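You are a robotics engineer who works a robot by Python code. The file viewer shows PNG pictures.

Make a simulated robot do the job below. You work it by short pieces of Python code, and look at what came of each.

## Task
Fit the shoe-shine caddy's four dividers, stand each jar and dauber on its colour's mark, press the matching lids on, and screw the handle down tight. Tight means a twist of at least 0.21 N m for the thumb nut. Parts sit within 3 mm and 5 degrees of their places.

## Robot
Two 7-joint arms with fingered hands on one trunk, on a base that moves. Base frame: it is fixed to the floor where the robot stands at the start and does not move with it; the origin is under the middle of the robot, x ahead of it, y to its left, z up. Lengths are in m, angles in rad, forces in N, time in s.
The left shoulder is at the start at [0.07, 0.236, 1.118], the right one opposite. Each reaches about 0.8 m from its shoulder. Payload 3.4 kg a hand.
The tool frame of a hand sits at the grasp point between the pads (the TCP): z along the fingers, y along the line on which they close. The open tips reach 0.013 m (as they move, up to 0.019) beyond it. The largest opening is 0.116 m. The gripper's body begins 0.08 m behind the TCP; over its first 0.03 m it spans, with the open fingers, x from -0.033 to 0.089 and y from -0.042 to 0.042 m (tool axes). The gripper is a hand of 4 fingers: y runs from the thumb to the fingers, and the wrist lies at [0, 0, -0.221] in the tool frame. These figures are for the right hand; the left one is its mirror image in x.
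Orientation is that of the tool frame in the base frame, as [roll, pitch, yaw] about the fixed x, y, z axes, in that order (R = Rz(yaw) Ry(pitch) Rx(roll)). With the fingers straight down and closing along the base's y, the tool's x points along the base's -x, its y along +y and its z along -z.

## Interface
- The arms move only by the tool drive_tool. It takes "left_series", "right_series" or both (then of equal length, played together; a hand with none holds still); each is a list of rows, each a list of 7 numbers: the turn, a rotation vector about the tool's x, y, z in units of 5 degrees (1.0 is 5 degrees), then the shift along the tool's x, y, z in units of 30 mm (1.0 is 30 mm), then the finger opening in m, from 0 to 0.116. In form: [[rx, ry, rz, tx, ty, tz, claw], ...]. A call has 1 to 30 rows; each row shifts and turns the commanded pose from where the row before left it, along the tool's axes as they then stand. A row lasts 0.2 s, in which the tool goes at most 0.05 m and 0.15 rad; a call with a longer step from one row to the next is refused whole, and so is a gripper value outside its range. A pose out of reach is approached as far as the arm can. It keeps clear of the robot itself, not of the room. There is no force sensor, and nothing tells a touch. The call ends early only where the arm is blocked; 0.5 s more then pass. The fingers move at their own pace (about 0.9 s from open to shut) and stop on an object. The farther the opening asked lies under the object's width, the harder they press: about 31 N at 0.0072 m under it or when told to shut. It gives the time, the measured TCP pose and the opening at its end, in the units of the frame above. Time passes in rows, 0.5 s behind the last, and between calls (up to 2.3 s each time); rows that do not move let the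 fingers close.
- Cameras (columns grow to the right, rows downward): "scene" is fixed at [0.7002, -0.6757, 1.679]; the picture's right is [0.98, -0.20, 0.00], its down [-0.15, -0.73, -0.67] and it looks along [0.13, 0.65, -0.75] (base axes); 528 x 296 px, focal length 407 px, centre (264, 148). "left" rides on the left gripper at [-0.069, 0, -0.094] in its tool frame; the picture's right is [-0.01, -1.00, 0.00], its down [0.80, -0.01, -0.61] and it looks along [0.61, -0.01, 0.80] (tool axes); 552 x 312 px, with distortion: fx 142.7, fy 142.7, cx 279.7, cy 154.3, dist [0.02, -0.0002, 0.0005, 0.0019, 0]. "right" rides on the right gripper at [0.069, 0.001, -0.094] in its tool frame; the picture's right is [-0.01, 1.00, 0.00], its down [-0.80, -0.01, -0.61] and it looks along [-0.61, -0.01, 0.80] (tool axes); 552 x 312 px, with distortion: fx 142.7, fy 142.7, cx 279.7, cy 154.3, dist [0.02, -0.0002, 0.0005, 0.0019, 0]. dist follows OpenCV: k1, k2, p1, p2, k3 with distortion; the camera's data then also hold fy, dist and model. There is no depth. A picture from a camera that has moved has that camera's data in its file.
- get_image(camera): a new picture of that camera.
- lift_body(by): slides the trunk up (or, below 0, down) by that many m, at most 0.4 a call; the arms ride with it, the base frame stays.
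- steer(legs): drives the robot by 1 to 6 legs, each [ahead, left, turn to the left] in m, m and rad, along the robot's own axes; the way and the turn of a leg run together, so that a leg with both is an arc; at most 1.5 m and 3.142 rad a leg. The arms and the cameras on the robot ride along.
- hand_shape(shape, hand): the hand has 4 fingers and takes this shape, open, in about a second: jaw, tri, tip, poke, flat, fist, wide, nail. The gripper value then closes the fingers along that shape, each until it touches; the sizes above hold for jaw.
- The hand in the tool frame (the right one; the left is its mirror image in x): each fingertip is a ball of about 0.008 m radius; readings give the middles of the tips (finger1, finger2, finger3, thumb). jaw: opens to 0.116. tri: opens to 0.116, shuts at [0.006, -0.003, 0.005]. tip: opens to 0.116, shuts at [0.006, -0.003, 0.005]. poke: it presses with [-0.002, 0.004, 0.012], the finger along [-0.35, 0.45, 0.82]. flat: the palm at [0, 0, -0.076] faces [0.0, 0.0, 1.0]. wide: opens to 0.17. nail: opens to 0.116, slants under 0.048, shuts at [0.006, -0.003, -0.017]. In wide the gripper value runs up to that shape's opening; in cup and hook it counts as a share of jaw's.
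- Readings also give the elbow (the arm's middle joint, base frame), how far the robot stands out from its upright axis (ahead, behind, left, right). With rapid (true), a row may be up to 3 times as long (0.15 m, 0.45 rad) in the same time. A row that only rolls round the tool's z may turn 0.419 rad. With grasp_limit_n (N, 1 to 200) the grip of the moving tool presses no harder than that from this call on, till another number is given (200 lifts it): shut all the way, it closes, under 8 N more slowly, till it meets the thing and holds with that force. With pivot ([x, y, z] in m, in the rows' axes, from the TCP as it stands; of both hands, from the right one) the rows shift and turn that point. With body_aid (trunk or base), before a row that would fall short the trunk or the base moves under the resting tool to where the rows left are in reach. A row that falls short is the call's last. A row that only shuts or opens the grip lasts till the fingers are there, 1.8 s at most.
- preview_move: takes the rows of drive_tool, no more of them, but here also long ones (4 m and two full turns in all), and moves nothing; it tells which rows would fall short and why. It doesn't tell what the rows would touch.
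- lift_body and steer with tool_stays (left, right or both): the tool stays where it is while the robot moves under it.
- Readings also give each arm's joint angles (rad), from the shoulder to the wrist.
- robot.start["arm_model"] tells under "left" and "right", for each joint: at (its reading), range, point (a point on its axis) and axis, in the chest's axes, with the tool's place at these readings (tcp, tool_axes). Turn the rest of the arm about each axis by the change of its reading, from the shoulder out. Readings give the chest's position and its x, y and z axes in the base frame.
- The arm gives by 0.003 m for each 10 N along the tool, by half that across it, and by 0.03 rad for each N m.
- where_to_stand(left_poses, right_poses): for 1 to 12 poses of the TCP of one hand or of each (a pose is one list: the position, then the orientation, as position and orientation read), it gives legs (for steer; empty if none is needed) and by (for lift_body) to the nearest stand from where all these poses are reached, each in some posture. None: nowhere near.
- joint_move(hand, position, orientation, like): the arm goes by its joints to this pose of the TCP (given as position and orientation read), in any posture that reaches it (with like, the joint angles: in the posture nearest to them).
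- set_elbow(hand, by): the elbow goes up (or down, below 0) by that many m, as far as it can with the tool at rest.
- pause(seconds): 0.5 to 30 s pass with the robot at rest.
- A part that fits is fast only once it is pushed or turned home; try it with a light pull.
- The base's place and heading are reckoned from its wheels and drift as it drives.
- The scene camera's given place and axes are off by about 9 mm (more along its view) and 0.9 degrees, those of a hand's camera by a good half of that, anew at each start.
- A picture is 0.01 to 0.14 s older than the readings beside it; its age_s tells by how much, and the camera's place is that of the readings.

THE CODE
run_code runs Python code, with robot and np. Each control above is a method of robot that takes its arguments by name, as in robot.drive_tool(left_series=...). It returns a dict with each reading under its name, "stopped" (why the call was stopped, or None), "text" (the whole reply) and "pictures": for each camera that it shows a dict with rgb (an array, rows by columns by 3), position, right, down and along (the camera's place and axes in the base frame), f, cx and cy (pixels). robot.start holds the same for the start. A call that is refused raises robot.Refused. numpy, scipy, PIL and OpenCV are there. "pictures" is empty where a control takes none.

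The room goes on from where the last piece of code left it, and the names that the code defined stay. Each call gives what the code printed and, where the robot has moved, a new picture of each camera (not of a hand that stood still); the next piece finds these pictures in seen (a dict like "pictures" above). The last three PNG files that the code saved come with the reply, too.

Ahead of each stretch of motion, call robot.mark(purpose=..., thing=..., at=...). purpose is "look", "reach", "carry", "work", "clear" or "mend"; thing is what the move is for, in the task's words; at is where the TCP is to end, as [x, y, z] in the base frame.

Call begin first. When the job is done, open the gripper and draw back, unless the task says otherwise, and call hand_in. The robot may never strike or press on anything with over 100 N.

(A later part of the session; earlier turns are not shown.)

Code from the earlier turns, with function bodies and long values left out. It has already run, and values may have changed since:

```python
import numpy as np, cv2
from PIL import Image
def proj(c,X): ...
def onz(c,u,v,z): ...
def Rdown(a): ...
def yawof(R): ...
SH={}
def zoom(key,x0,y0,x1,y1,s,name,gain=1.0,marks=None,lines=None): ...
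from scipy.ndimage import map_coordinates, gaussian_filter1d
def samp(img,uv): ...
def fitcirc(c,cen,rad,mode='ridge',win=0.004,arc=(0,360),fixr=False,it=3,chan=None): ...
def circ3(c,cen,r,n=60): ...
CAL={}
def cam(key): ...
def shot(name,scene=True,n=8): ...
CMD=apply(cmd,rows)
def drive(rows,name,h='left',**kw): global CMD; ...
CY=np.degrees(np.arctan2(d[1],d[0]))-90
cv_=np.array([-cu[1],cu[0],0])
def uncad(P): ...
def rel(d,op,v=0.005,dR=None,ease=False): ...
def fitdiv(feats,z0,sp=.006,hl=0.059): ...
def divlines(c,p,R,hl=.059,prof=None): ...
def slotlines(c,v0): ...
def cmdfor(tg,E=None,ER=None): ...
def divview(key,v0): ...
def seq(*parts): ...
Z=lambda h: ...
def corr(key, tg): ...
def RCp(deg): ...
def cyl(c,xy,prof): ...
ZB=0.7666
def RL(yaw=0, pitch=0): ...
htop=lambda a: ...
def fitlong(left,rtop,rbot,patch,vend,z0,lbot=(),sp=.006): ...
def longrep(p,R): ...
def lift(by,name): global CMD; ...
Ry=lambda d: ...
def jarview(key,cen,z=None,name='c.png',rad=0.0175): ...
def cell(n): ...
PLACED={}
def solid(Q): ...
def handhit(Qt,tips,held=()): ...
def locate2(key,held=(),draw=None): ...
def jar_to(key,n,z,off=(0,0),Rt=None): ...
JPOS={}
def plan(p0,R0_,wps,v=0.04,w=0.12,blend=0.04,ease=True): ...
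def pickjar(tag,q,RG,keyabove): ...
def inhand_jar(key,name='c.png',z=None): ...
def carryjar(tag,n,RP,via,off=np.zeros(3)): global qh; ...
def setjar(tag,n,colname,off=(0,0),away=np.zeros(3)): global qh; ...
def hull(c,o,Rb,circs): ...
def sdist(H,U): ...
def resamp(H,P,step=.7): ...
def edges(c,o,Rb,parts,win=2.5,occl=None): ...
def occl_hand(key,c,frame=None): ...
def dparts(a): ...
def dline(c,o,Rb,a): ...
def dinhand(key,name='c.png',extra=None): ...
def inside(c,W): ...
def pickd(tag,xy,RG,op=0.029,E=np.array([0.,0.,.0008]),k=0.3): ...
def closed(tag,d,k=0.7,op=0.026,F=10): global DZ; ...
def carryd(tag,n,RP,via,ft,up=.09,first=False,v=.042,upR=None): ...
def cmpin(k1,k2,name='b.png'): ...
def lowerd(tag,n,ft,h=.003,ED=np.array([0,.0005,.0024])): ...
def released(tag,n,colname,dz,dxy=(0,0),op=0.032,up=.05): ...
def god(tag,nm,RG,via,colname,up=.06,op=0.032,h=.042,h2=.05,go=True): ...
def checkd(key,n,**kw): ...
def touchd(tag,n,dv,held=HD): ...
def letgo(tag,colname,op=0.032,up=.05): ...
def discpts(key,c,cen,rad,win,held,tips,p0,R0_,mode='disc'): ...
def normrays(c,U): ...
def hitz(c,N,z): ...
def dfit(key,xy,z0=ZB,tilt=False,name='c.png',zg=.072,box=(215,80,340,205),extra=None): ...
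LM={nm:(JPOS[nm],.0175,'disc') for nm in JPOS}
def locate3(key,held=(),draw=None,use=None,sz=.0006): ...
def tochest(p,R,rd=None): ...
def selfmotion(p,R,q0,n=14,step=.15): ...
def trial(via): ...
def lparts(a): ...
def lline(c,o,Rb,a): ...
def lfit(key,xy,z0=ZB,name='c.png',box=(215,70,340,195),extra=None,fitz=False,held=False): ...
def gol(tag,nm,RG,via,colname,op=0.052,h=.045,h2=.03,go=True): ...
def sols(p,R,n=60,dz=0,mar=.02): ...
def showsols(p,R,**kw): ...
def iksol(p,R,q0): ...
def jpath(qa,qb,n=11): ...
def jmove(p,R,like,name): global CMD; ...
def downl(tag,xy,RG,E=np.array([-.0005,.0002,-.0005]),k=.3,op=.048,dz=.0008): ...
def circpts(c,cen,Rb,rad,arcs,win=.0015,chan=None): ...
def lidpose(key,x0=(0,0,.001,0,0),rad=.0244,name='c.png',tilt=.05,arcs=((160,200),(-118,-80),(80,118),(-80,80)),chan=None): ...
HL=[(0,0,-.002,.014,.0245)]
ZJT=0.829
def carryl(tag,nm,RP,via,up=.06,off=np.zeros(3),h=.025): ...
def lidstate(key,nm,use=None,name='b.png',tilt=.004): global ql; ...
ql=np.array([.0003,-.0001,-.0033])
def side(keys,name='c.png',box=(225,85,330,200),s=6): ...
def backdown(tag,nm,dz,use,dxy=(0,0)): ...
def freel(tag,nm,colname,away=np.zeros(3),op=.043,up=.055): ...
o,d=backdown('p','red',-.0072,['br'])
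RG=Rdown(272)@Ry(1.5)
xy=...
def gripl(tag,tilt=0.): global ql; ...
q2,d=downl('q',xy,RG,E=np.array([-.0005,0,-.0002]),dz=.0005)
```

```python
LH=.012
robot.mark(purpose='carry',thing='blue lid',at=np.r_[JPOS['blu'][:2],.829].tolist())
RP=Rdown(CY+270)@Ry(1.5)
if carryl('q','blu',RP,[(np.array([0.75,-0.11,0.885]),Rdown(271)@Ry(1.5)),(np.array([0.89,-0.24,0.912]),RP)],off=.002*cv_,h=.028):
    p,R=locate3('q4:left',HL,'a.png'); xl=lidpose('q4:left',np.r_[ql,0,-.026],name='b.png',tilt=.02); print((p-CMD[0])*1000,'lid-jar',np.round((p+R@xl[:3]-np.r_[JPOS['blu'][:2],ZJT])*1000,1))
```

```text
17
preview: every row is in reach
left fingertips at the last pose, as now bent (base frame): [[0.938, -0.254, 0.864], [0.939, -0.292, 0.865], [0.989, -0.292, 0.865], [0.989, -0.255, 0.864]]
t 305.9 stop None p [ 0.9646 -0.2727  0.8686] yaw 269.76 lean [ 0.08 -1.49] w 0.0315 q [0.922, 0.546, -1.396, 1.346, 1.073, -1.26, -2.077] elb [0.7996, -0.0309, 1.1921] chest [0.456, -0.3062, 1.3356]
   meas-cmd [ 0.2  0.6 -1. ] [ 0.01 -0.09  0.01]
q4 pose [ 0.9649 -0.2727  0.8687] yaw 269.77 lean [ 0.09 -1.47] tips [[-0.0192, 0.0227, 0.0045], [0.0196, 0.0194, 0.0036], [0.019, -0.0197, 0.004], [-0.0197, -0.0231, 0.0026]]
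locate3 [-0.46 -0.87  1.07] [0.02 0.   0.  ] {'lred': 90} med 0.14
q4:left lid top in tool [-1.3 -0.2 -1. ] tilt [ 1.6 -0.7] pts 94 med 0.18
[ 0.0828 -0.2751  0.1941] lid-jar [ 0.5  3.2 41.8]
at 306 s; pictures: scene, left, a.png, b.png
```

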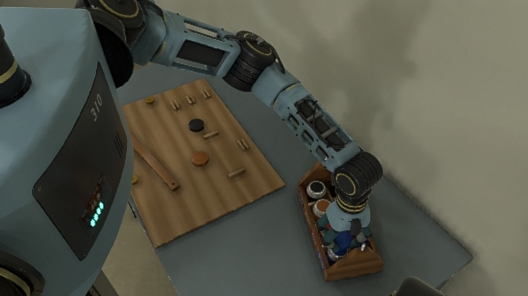

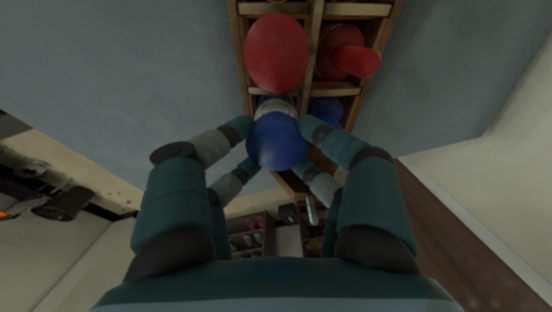

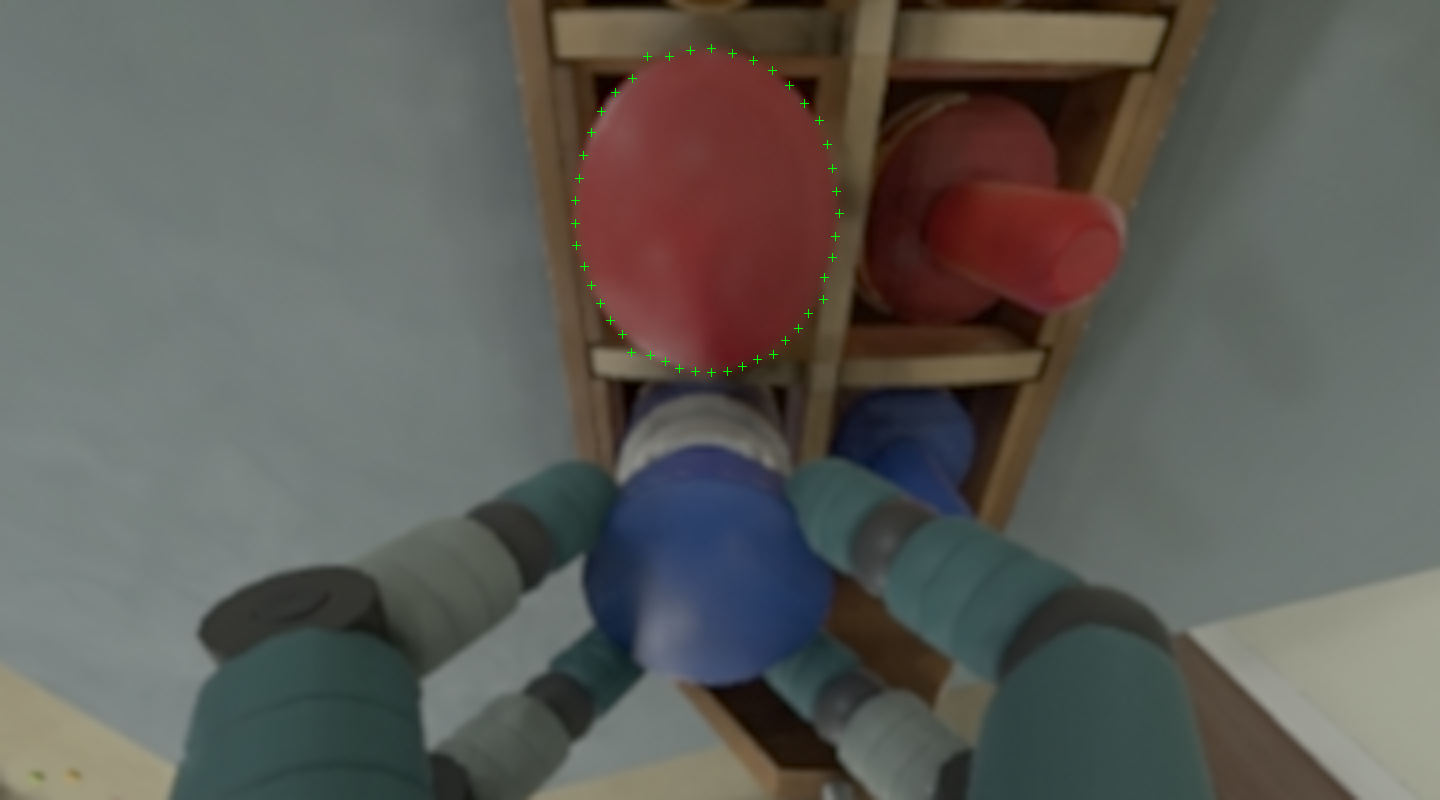

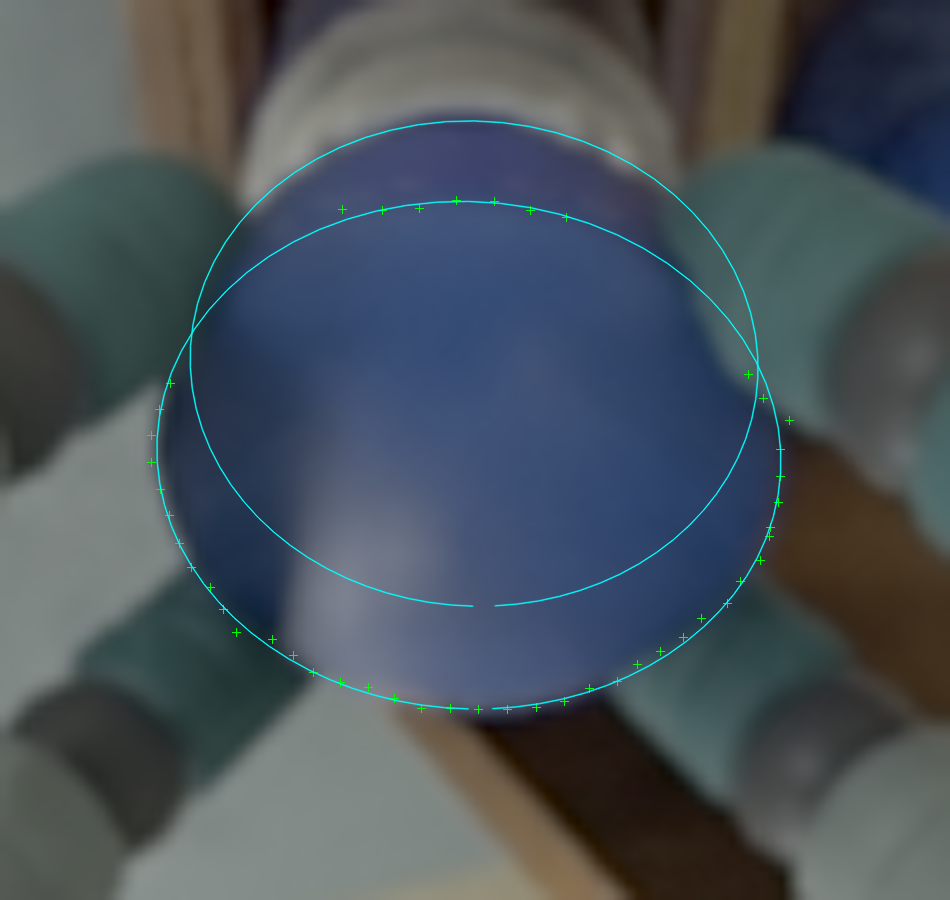

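```python
c=cam('q4:left'); zoom('q4:left',240,85,315,135,14,'a.png',1.6,lines=[circ3(c,JPOS['blu'],.0175),circ3(c,np.r_[JPOS['blu'][:2],.8135],.024)])
def lidstate(key,nm,use=None,name='b.png',tilt=.015,t0=0.):
    global ql
    p,R=locate3(key,HL,use=use,sz=.0004); xl=lidpose(key,np.r_[ql,0,-np.radians(t0)],name=name,tilt=tilt); ql=xl[:3]; d=p+R@ql-np.r_[JPOS[nm][:2],ZJT]
    print('tool-cmd',np.round((p-CMD[0])*1000,1),'lid top - jar top',np.round(d*1000,1)); return p,R,d
ql=xl[:3]; p,R=CAL['tp']['q4:left']; e=p-CMD[0]
t=np.r_[JPOS['blu'][:2],ZJT+LH+.002]-R@(ql+[0,0,-.0005])-np.array([0.0001,0.0003,-.0002])
r=drive(seq(([(t,CMD[1])],0.0,dict(v=.01))),'q5'); shot('q5',False,6); p,R,d=lidstate('q5:left','blu',['lred'],t0=1.)
```

```text
t 307.6 stop None p [ 0.9644 -0.2771  0.8423] yaw 269.93 lean [ 0.09 -1.55] w 0.0313 q [0.89, 0.489, -1.408, 1.244, 1.056, -1.204, -2.103] elb [0.7978, -0.041, 1.1818] chest [0.456, -0.3063, 1.3356]
   meas-cmd [ 0.5 -0.   0.6] [-0.05 -0.09  0.18]
q5 pose [ 0.9641 -0.2774  0.8424] yaw 269.92 lean [ 0.09 -1.51] tips [[-0.0192, 0.0227, 0.0045], [0.0199, 0.0202, 0.0034], [0.019, -0.0197, 0.004], [-0.0197, -0.0231, 0.0026]]
locate3 [-0.04 -0.62  0.63] [ 0.03 -0.    0.  ] {'lred': 71} med 0.15
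q5:left lid top in tool [-1.8 -0.3 -1.8] tilt [ 0.2 -1. ] pts 94 med 0.18
tool-cmd [ 0.2 -1.   1.3] lid top - jar top [ 0.1 -0.8 15.7]
at 308 s; pictures: scene, left, a.png, b.png
```

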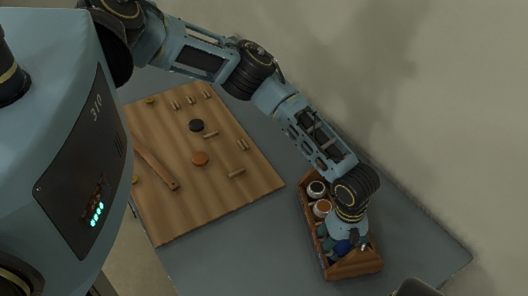

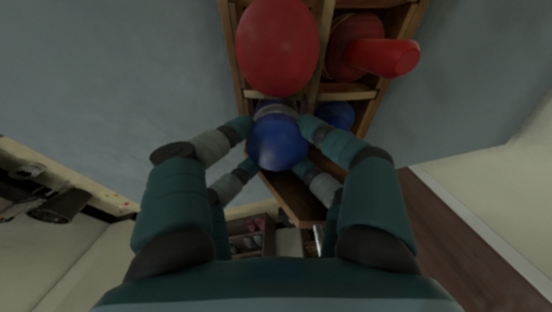

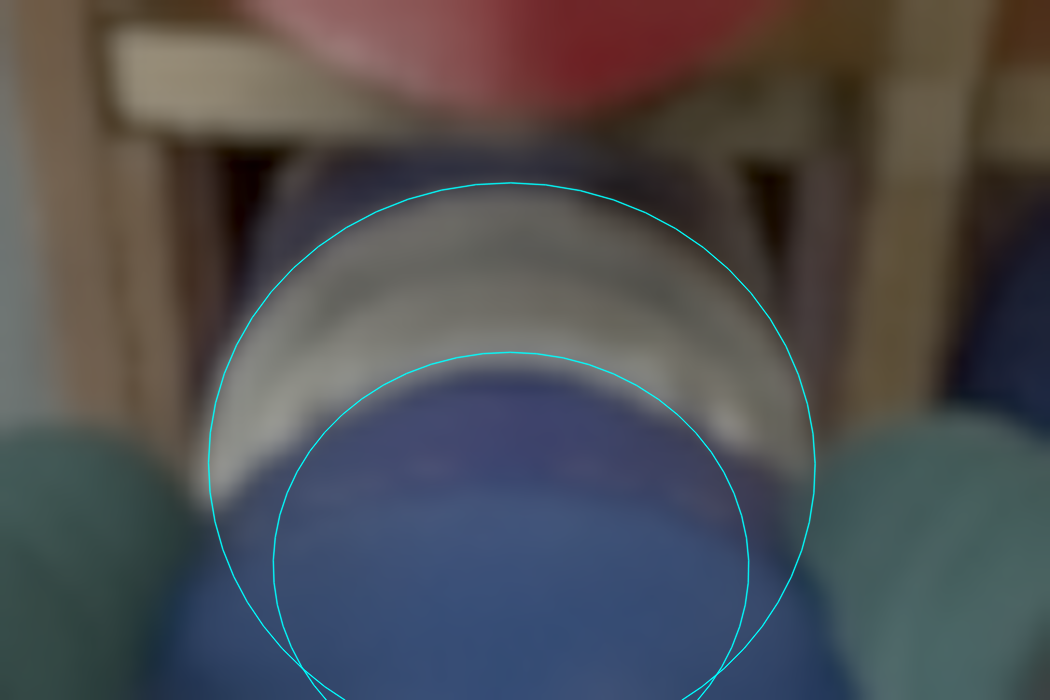

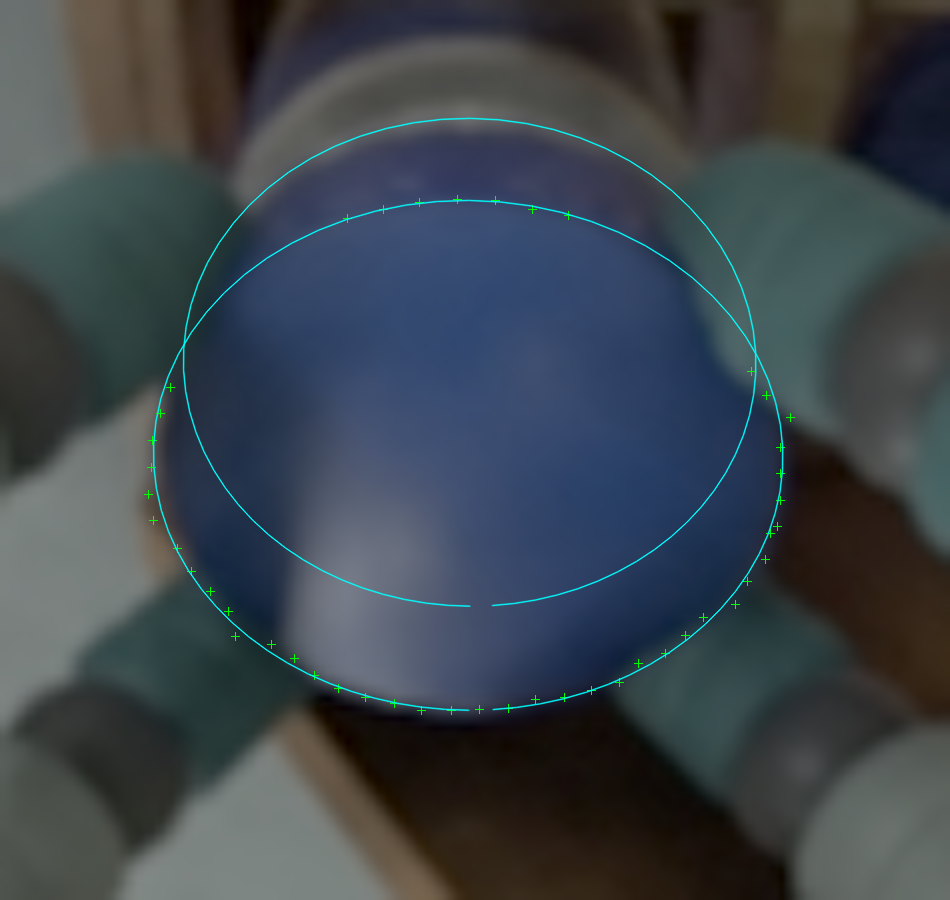

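```python
T=[]
for k,nm in(('p4','red'),('q4','blu'),('p5','red'),('q5','blu')):
    c=cam(k+':left'); T.append(zoom(k+':left',245,90,310,130,11,'a.png',1.6,lines=[circ3(c,JPOS[nm],.0175)[25:45] if 0 else circ3(c,JPOS[nm],.0175),circ3(c,np.r_[JPOS[nm][:2],.8135],.024)]))
Image.fromarray(np.vstack([np.hstack(T[:2]),np.hstack(T[2:])])).save('a.png')
```

```text
at 308 s; pictures: a.png
```

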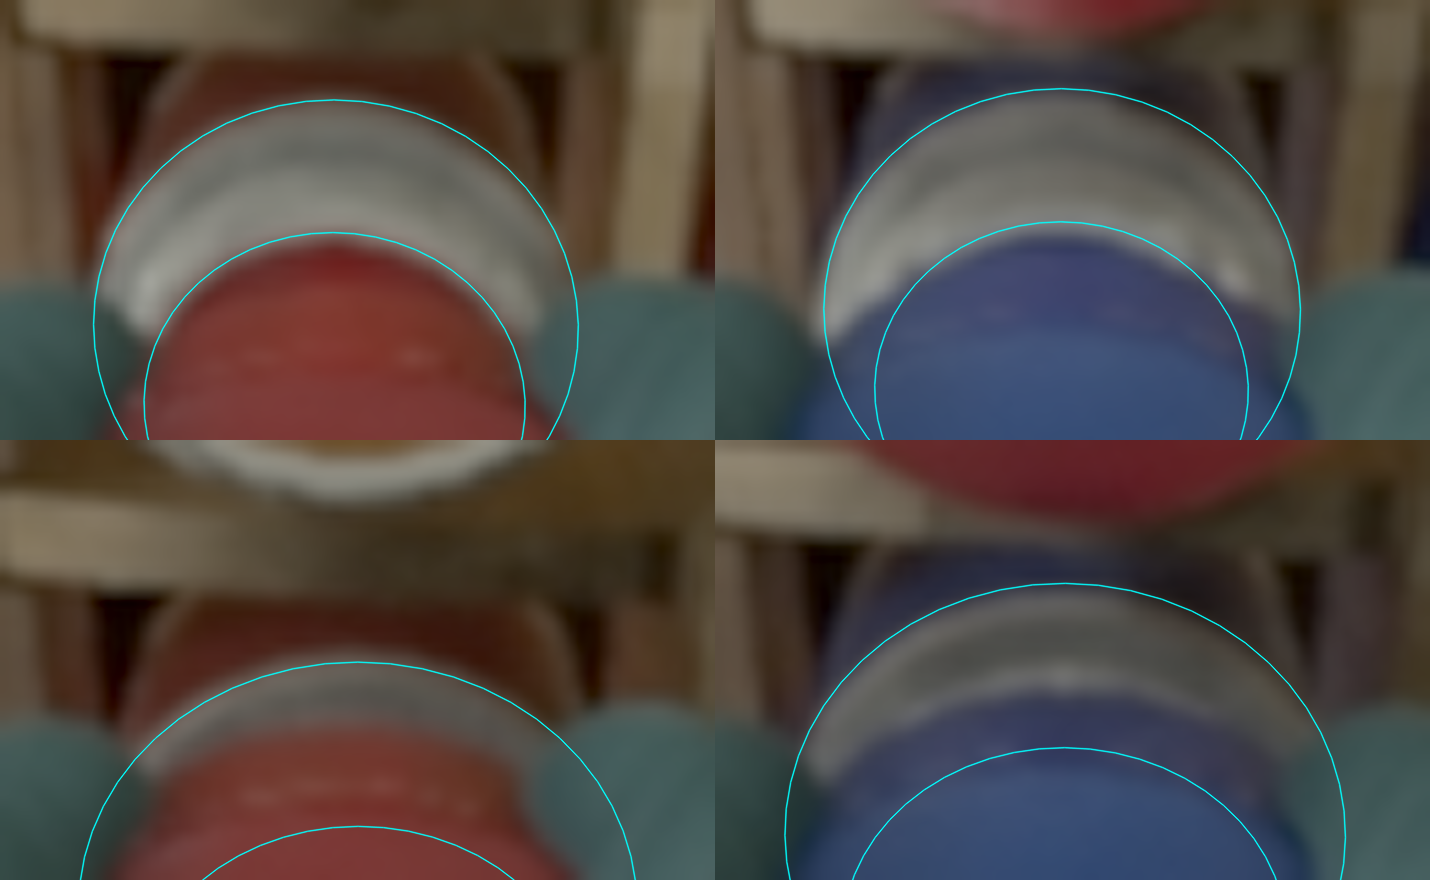

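```python
r=drive(seq(([(CMD[0]+[0,.0002,-.009],CMD[1])],0.0,dict(v=.003,ease=False))),'q6'); shot('q6',False,5); p,R,d=lidstate('q6:left','blu',['lred'],t0=1.)
def presshome(tag,nm,colname,use,d,t0=0.):
    robot.mark(purpose='work',thing=colname+' lid',at=np.r_[JPOS[nm][:2],.827].tolist())
    dz=d[2]-.0008+.007
    r=drive(seq(([(CMD[0]+np.r_[-.5*d[:2],-dz],CMD[1])],0.0,dict(v=.0025,ease=False))),tag+'9'); shot(tag+'9',False,4); return lidstate(tag+'9:left',nm,use,t0=t0)
if (p-CMD[0])[2]<.0025 and d[2]<.0095 and np.linalg.norm(d[:2])<.002:
    p,R,d=presshome('q','blu','blue',['lred'],d,1.)
```

```text
t 309.0 stop None p [ 0.9627 -0.2762  0.8333] yaw 269.87 lean [-0.04 -1.55] w 0.0313 q [0.878, 0.478, -1.412, 1.216, 1.051, -1.183, -2.115] elb [0.795, -0.0414, 1.1774] chest [0.4561, -0.3063, 1.3356]
   meas-cmd [-1.2  0.7  0.6] [-0.05  0.03  0.12]
q6 pose [ 0.9632 -0.2766  0.8333] yaw 269.82 lean [ 0.05 -1.56] tips [[-0.0192, 0.0227, 0.0045], [0.0199, 0.0202, 0.0034], [0.019, -0.0197, 0.004], [-0.019, -0.0221, 0.0037]]
locate3 [0.31 0.23 0.67] [ 0.03 -0.   -0.  ] {'lred': 72} med 0.14
q6:left lid top in tool [-1.6 -0.7 -1.3] tilt [ 0.  -0.6] pts 94 med 0.19
tool-cmd [-0.4  0.5  1.2] lid top - jar top [-0.   0.7  6.2]
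t 310.7 stop None p [ 0.9624 -0.2773  0.8273] yaw 269.99 lean [ 0.15 -1.37] w 0.0326 q [0.873, 0.454, -1.41, 1.173, 1.052, -1.171, -2.133] elb [0.7945, -0.0474, 1.1745] chest [0.4535, -0.3051, 1.3375]
   meas-cmd [-1.5 -0.1  7. ] [ 0.12 -0.15  0.24]
q9 pose [ 0.963  -0.277   0.8278] yaw 269.95 lean [ 0.13 -1.4 ] tips [[-0.0194, 0.023, 0.0033], [0.0193, 0.019, 0.0027], [0.019, -0.0197, 0.004], [-0.0187, -0.0234, 0.0029]]
locate3 [ 0.21 -0.59  0.57] [ 0.03 -0.   -0.  ] {'lred': 68} med 0.12
q9:left lid top in tool [-1.4 -1.  -1.9] tilt [-0.7 -0.7] pts 94 med 0.21
tool-cmd [-0.6 -0.3  8. ] lid top - jar top [ 0.1 -0.7  1.2]
at 311 s; pictures: scene, left, b.png
```

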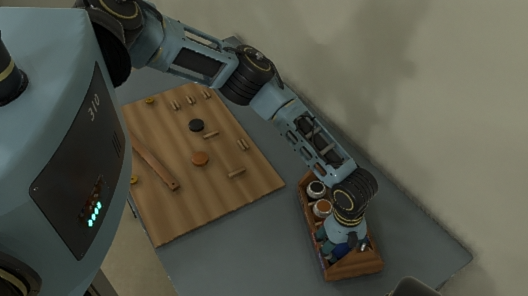

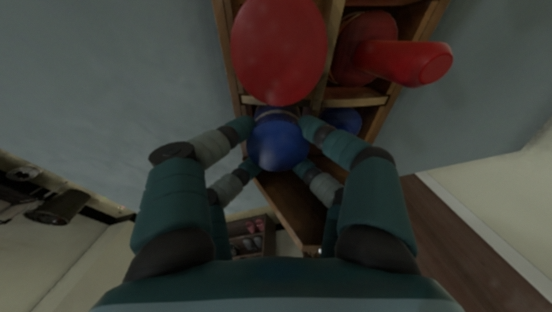

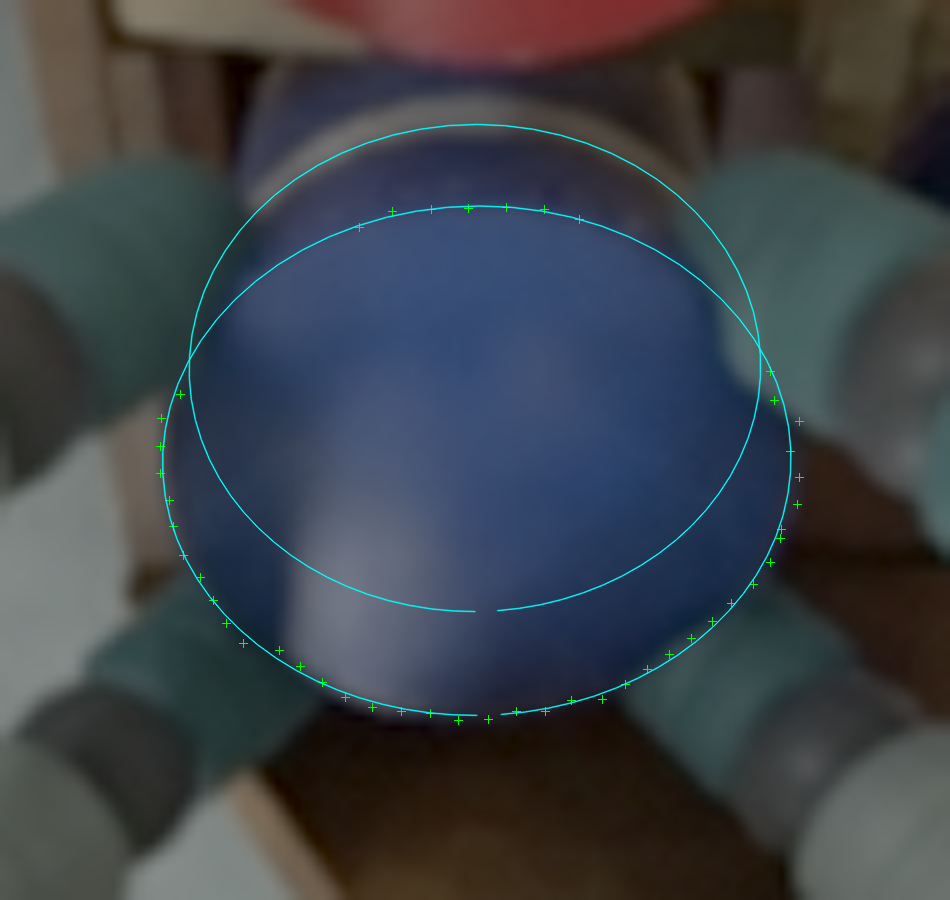

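```python
def pull(tag,nm,use,t0=0.,dxy=(0,0)):
    r=drive(seq(([(CMD[0]+np.r_[dxy,.013],CMD[1])],0.0,dict(v=.004,ease=False))),tag+'10'); shot(tag+'10',False,6); o=lidstate(tag+'10:left',nm,use,t0=t0); side([tag+'6',tag+'9',tag+'10'],s=5); return o
p,R,d=pull('q','blu',['lred'],1.)
```

```text
t 312.1 stop None p [ 0.9647 -0.2768  0.8332] yaw 269.82 lean [ 0.09 -1.49] w 0.0326 q [0.878, 0.475, -1.408, 1.213, 1.049, -1.185, -2.117] elb [0.7963, -0.0426, 1.1762] chest [0.4564, -0.3051, 1.337]
   meas-cmd [ 0.8  0.4 -0.1] [ 0.01 -0.09  0.06]
q10 pose [ 0.9645 -0.2771  0.8334] yaw 269.81 lean [ 0.1  -1.52] tips [[-0.0194, 0.023, 0.0033], [0.0187, 0.0201, 0.003], [0.019, -0.0197, 0.004], [-0.0187, -0.0234, 0.0029]]
locate3 [-0.48  0.03  0.71] [ 0.03 -0.    0.  ] {'lred': 70} med 0.12
q10:left lid top in tool [-1.5 -1.  -1.6] tilt [-1.  -1.3] pts 94 med 0.21
tool-cmd [0.1 0.1 0.7] lid top - jar top [ 0.8 -0.1  6.6]
at 312 s; pictures: scene, left, b.png, c.png
```

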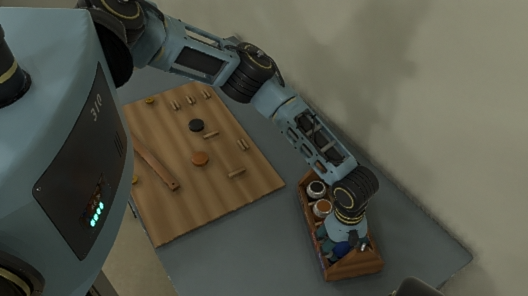

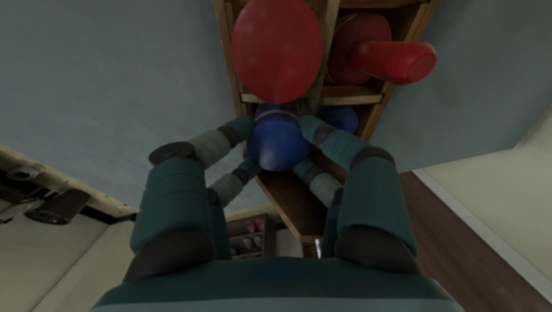

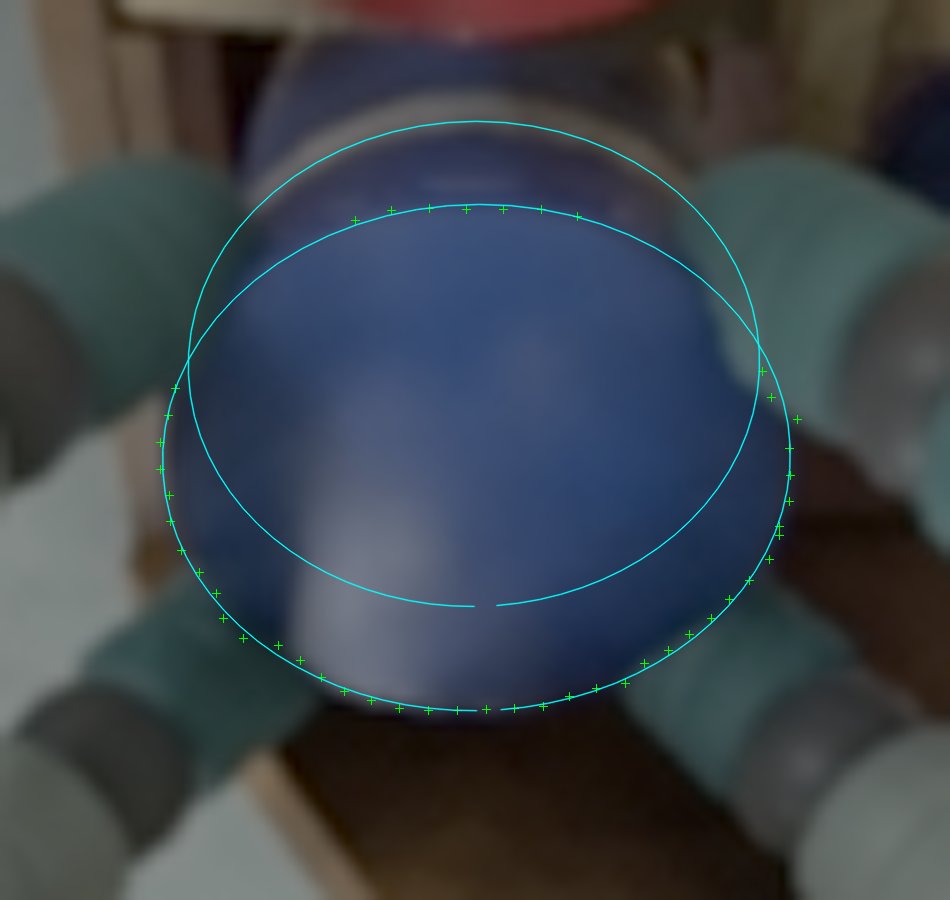

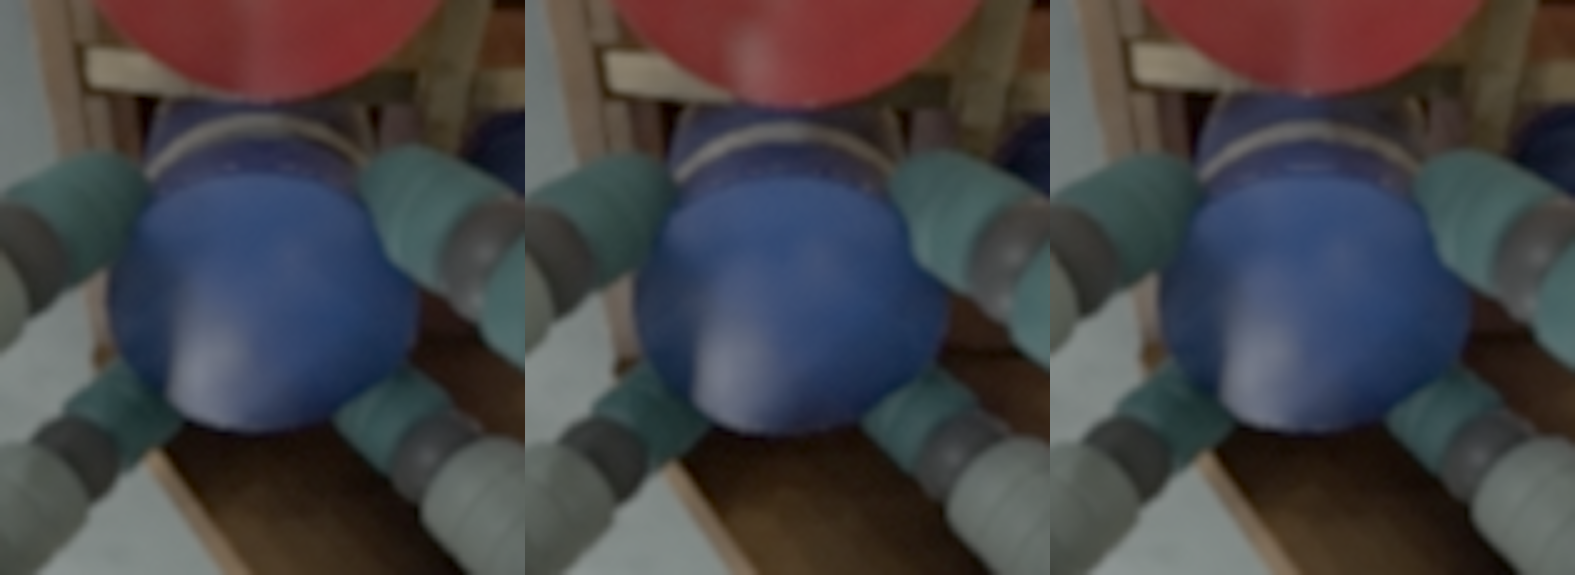

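```python
def bandrow(key):
    im=SH[key+':left']['rgb']; v=np.arange(103,120,.1); g=np.array([samp(im,np.c_[np.linspace(274,280,7),np.full(7,a)]).mean(0).min() for a in v]); dg=gaussian_filter1d(g,4,order=1); return round(v[dg.argmax()],2),round(v[dg.argmin()],2)
for k,nm in(('p6','red'),('p9','red'),('p10','red'),('p11','red'),('q5','blu'),('q6','blu'),('q9','blu'),('q10','blu')):
    print(k,'band rows',bandrow(k),'if jar stands:',np.round(proj(cam(k+':left'),np.r_[JPOS[nm][:2]+[0,.024],.8135])[0,1],2))
```

```text
p6 band rows (np.float64(109.1), np.float64(116.2)) if jar stands: 109.69
p9 band rows (np.float64(113.0), np.float64(116.2)) if jar stands: 113.8
p10 band rows (np.float64(113.0), np.float64(116.2)) if jar stands: 110.81
p11 band rows (np.float64(112.9), np.float64(116.2)) if jar stands: 114.43
q5 band rows (np.float64(103.9), np.float64(112.9)) if jar stands: 103.03
q6 band rows (np.float64(107.9), np.float64(112.4)) if jar stands: 109.23
q9 band rows (np.float64(109.8), np.float64(113.2)) if jar stands: 110.58
q10 band rows (np.float64(109.3), np.float64(112.9)) if jar stands: 108.27
at 312 s; pictures: none, as the robot has not moved
```

```python
def backdown(tag,nm,dz,use,dxy=(0,0),t0=0.):
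    r=drive(seq(([(CMD[0]+np.r_[dxy,dz],CMD[1])],0.0,dict(v=.004,ease=False))),tag+'11'); shot(tag+'11',False,5); p,R,d=lidstate(tag+'11:left',nm,use,t0=t0)
    o=(p+R@ql-cell('j'+nm))[:2]; print('off mark',np.round(o*1000,1)); return o,d
def lidseen(key,nm,use=None):
    LM.pop(nm,None); PLACED['j'+nm]=[(0.77,0.8305,0.0245)]; p,R=locate3(key,[],use=use,sz=.0004); yw=yawof(R)
    q,rr,e,k=fitcirc(cam(key),np.r_[JPOS[nm][:2],.8305],.0246,'edge',win=.0025,arc=(yw-110,yw+110)); print(nm,'lid at',np.round(q,4),round(rr,4),round(e,5),k,'off mark',np.round((q-cell('j'+nm))[:2]*1000,1))
    zoom(key,215,70,340,195,7,'c.png',1.5,lines=[circ3(cam(key),q,rr)]); JPOS[nm]=np.r_[q[:2],.8283]; LM['l'+nm]=(q,.0248,'edge'); return q
o,d=backdown('q','blu',-.0058,['lred'],(-.0005,-.0005),1.)
if np.linalg.norm(o)<.0019 and d[2]<.0025:
    freel('q','blu','blue',away=.003*cv_); lidseen('q12:left','blu',['lred'])
```

```text
t 313.2 stop None p [ 0.9628 -0.2787  0.8277] yaw 269.76 lean [ 0.08 -1.55] w 0.0321 q [0.873, 0.459, -1.408, 1.183, 1.049, -1.175, -2.128] elb [0.7955, -0.0466, 1.1765] chest [0.4554, -0.3055, 1.3377]
   meas-cmd [-0.6 -1.   0.2] [-0.05 -0.09  0.01]
q11 pose [ 0.9631 -0.2774  0.828 ] yaw 269.76 lean [ 0.11 -1.49] tips [[-0.0194, 0.023, 0.0042], [0.0187, 0.0201, 0.003], [0.019, -0.0197, 0.004], [-0.0188, -0.023, 0.0035]]
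locate3 [ 0.93 -0.77  0.87] [ 0.04 -0.   -0.01] {'lred': 68} med 0.2
q11:left lid top in tool [-1.6 -1.  -1.6] tilt [-1.  -1.3] pts 94 med 0.22
tool-cmd [ 0.7 -0.5  1.3] lid top - jar top [ 0.9 -1.2  1.5]
off mark [1.  0.4]
t 315.4 stop None p [ 0.9642 -0.2738  0.8835] yaw 269.87 lean [ 0.09 -1.49] w 0.0421 q [0.946, 0.562, -1.4, 1.384, 1.089, -1.283, -2.059] elb [0.8039, -0.022, 1.197] chest [0.4562, -0.3054, 1.3374]
   meas-cmd [0.8 0.9 1. ] [ 0.01 -0.09  0.12]
q12 pose [ 0.9647 -0.2735  0.8831] yaw 269.85 lean [ 0.11 -1.5 ] tips [[-0.0193, 0.0294, 0.0046], [0.0187, 0.0292, 0.0043], [0.0188, -0.029, 0.0057], [-0.0197, -0.0293, 0.0049]]
locate3 [ 0.2  -1.18  0.74] [ 0.03  0.   -0.  ] {'lred': 90} med 0.19
blu lid at [ 0.965  -0.2759  0.8305] 0.0246 0.00018 41 off mark [0.9 1.1]
at 315 s; pictures: scene, left, b.png, c.png
```

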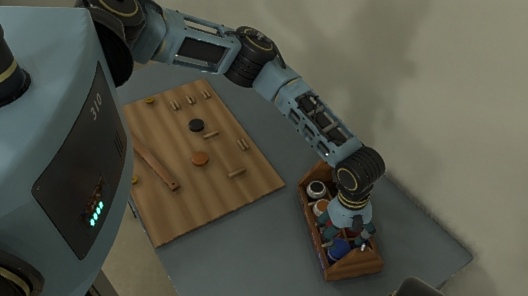

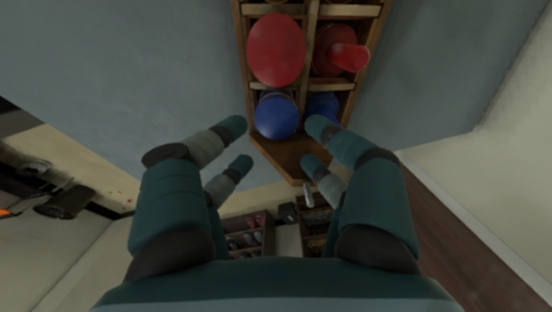

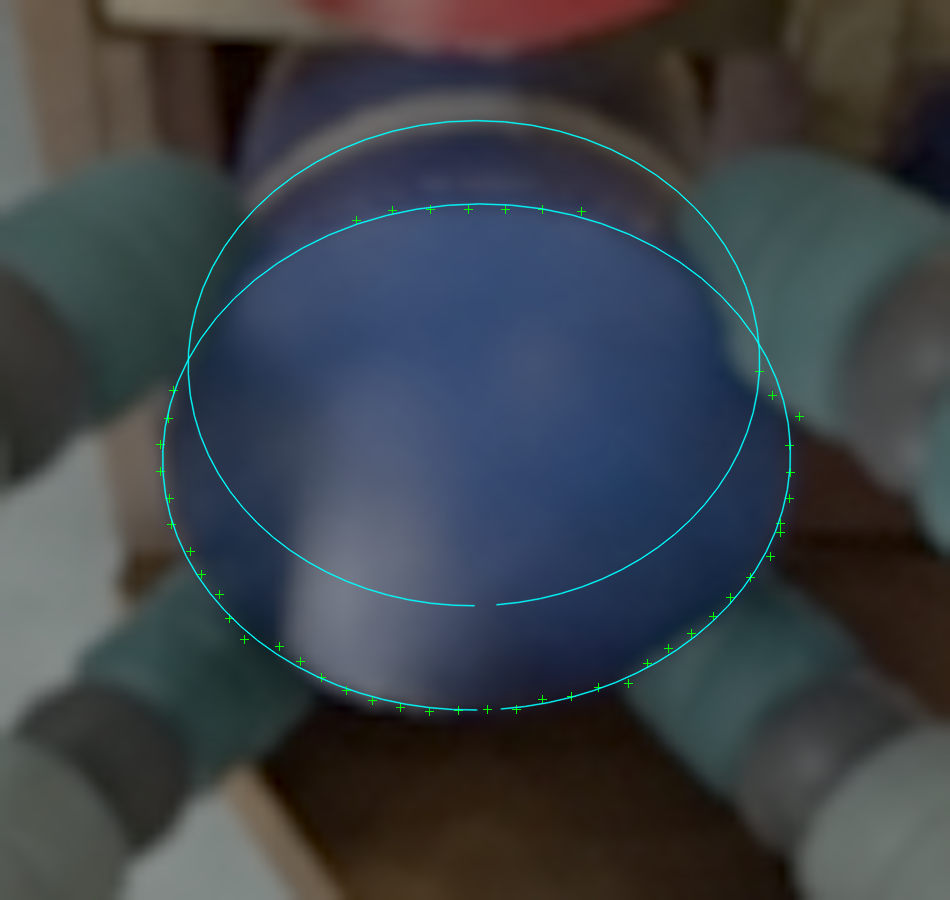

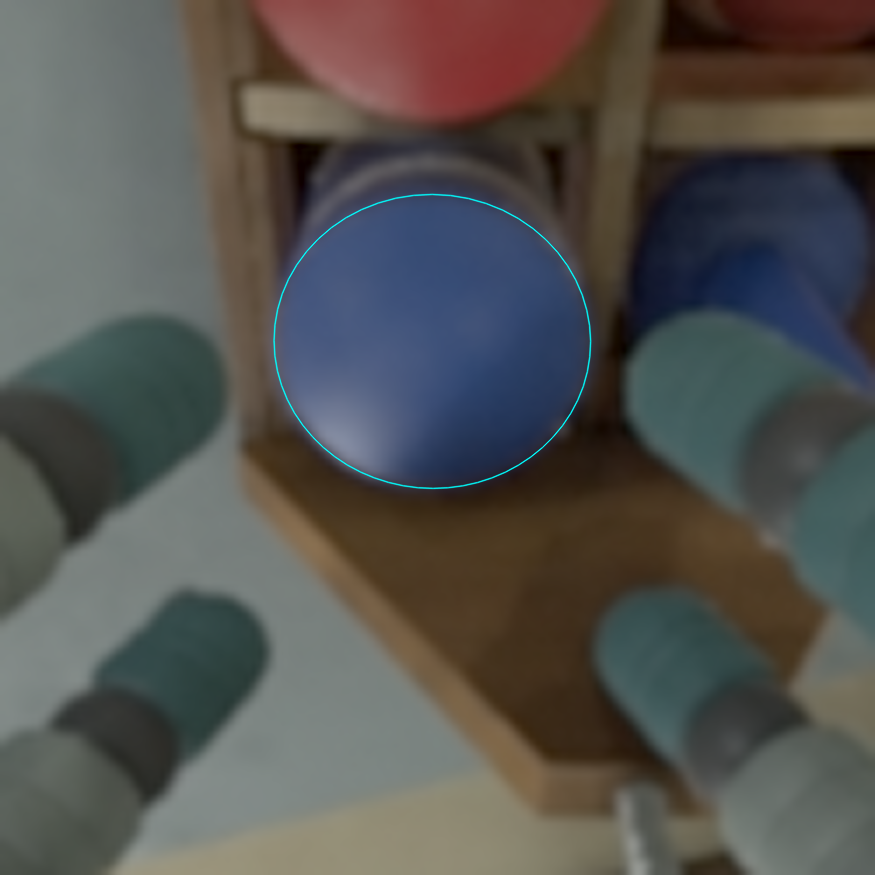

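```python
c=cam('n1:left'); print('batten',[np.round(onz(c,u,v,ZB+.008),3) for u,v in[(386,63),(425,6),(490,101),(540,62),(213,8),(250,24),(212,27),(248,42)]])
RG=Rdown(275)
xy=gol('r','br',RG,[(np.array([0.93,-0.22,0.915]),Rdown(271)),(np.array([0.76,0.02,0.885]),Rdown(274))],'brown',h=.042,h2=.02)
```

```text
batten [array([0.699, 0.187, 0.775]), array([0.746, 0.201, 0.775]), array([0.754, 0.03 , 0.775]), array([0.798, 0.043, 0.775]), array([0.625, 0.37 , 0.775]), array([0.636, 0.335, 0.775]), array([0.611, 0.366, 0.775]), array([0.622, 0.33 , 0.775])]
15
preview: every row is in reach
left fingertips at the last pose, as now bent (base frame): [[0.648, 0.118, 0.819], [0.651, 0.08, 0.82], [0.709, 0.085, 0.819], [0.706, 0.123, 0.819]]
t 319.6 stop None p [0.6776 0.0999 0.8239] yaw 274.86 lean [-0.62  0.18] w 0.0515 q [0.456, 1.696, -1.831, 2.0, 0.597, -0.375, -1.84] elb [0.6383, 0.1733, 1.3376] chest [0.455, -0.3037, 1.333]
   meas-cmd [-1.3 -2.2 -0.5] [0.08 0.32 0.06]
r1 pose [0.6778 0.1005 0.8247] yaw 274.83 lean [-0.61  0.16] tips [[-0.019, 0.0336, 0.0057], [0.0192, 0.0335, 0.0036], [0.0183, -0.0341, 0.0054], [-0.0189, -0.0335, 0.0054]]
lid [0.6794 0.1014 0.7666] pts 196 med 0.19
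at 320 s; pictures: scene, left, c.png
```

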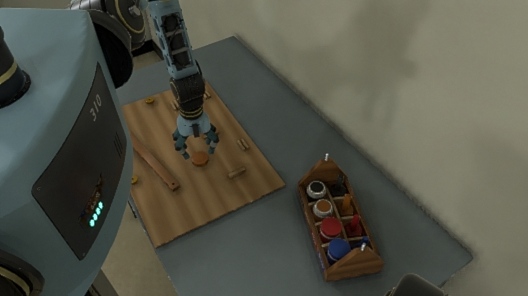

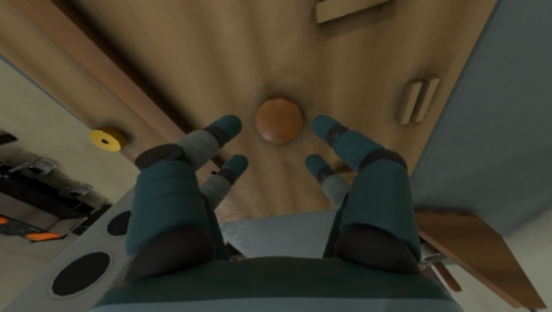

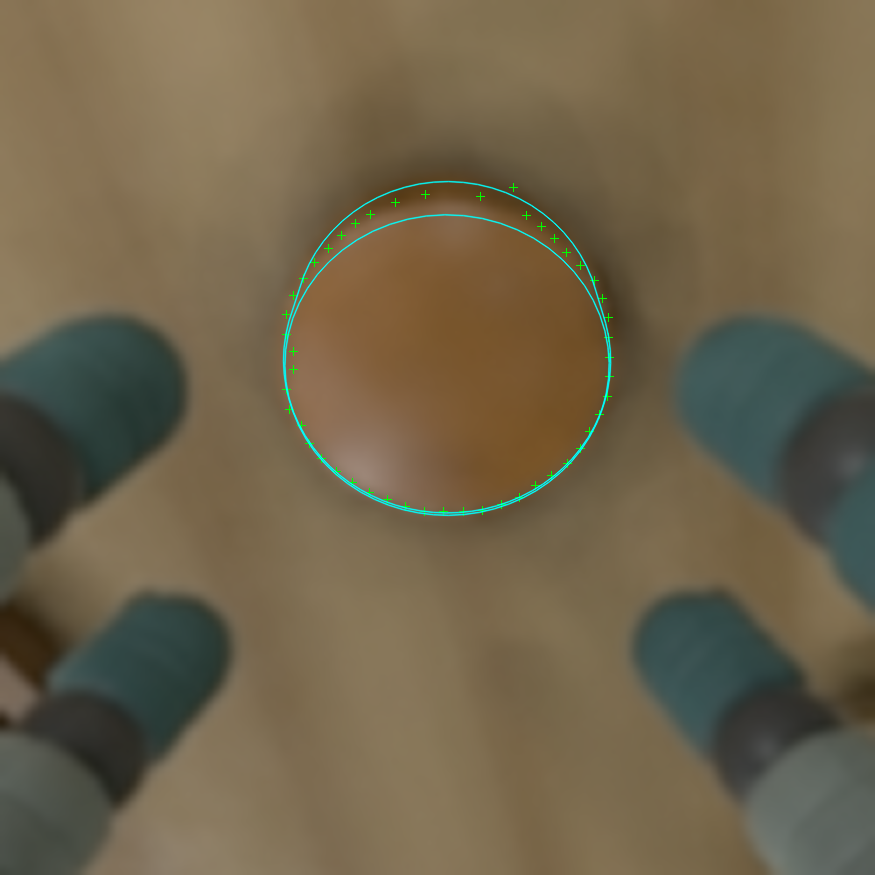

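```python
q2,d=downl('r',xy+[0,.0005],RG,E=np.array([-.0008,-.0003,-.0005]),dz=.0002)
if np.linalg.norm(d[:2])<.0025 and abs(d[2])<.002: xl=gripl('r',0)
```

```text
t 320.8 stop None p [0.6781 0.1017 0.782 ] yaw 274.86 lean [ 0.22 -0.21] w 0.0476 q [0.436, 1.545, -1.866, 1.838, 0.447, -0.318, -1.66] elb [0.6501, 0.1702, 1.3011] chest [0.4551, -0.3036, 1.333]
   meas-cmd [-2.2 -0.9 -0.1] [-0.15  0.09 -0.11]
r2 pose [0.6788 0.1018 0.7824] yaw 274.84 lean [ 0.2  -0.27] tips [[-0.0189, 0.032, 0.0056], [0.019, 0.0323, 0.0039], [0.0192, -0.0316, 0.0047], [-0.0183, -0.0326, 0.0043]]
lid [0.6795 0.1018 0.7666] pts 234 med 0.33
lid-tool [ 0.  -0.6  0.8]
t 322.1 stop None p [0.6783 0.1021 0.7815] yaw 274.74 lean [ 0.23 -0.27] w 0.0318 q [0.436, 1.543, -1.866, 1.834, 0.445, -0.316, -1.656] elb [0.6501, 0.171, 1.3046] chest [0.4552, -0.3036, 1.333]
   meas-cmd [-2.  -0.5 -0.6] [-0.21  0.08 -0.23]
r3 pose [0.6791 0.1022 0.782 ] yaw 274.77 lean [ 0.22 -0.3 ] tips [[-0.0193, 0.023, 0.0035], [0.0188, 0.0242, 0.0044], [0.0189, -0.021, 0.0042], [-0.0182, -0.0211, 0.0027]]
r3:left lid top in tool [ 0.4  1.1 -0.5] tilt [0.8 0.2] pts 94 med 0.16
at 322 s; pictures: scene, left, b.png, a.png, c.png
```

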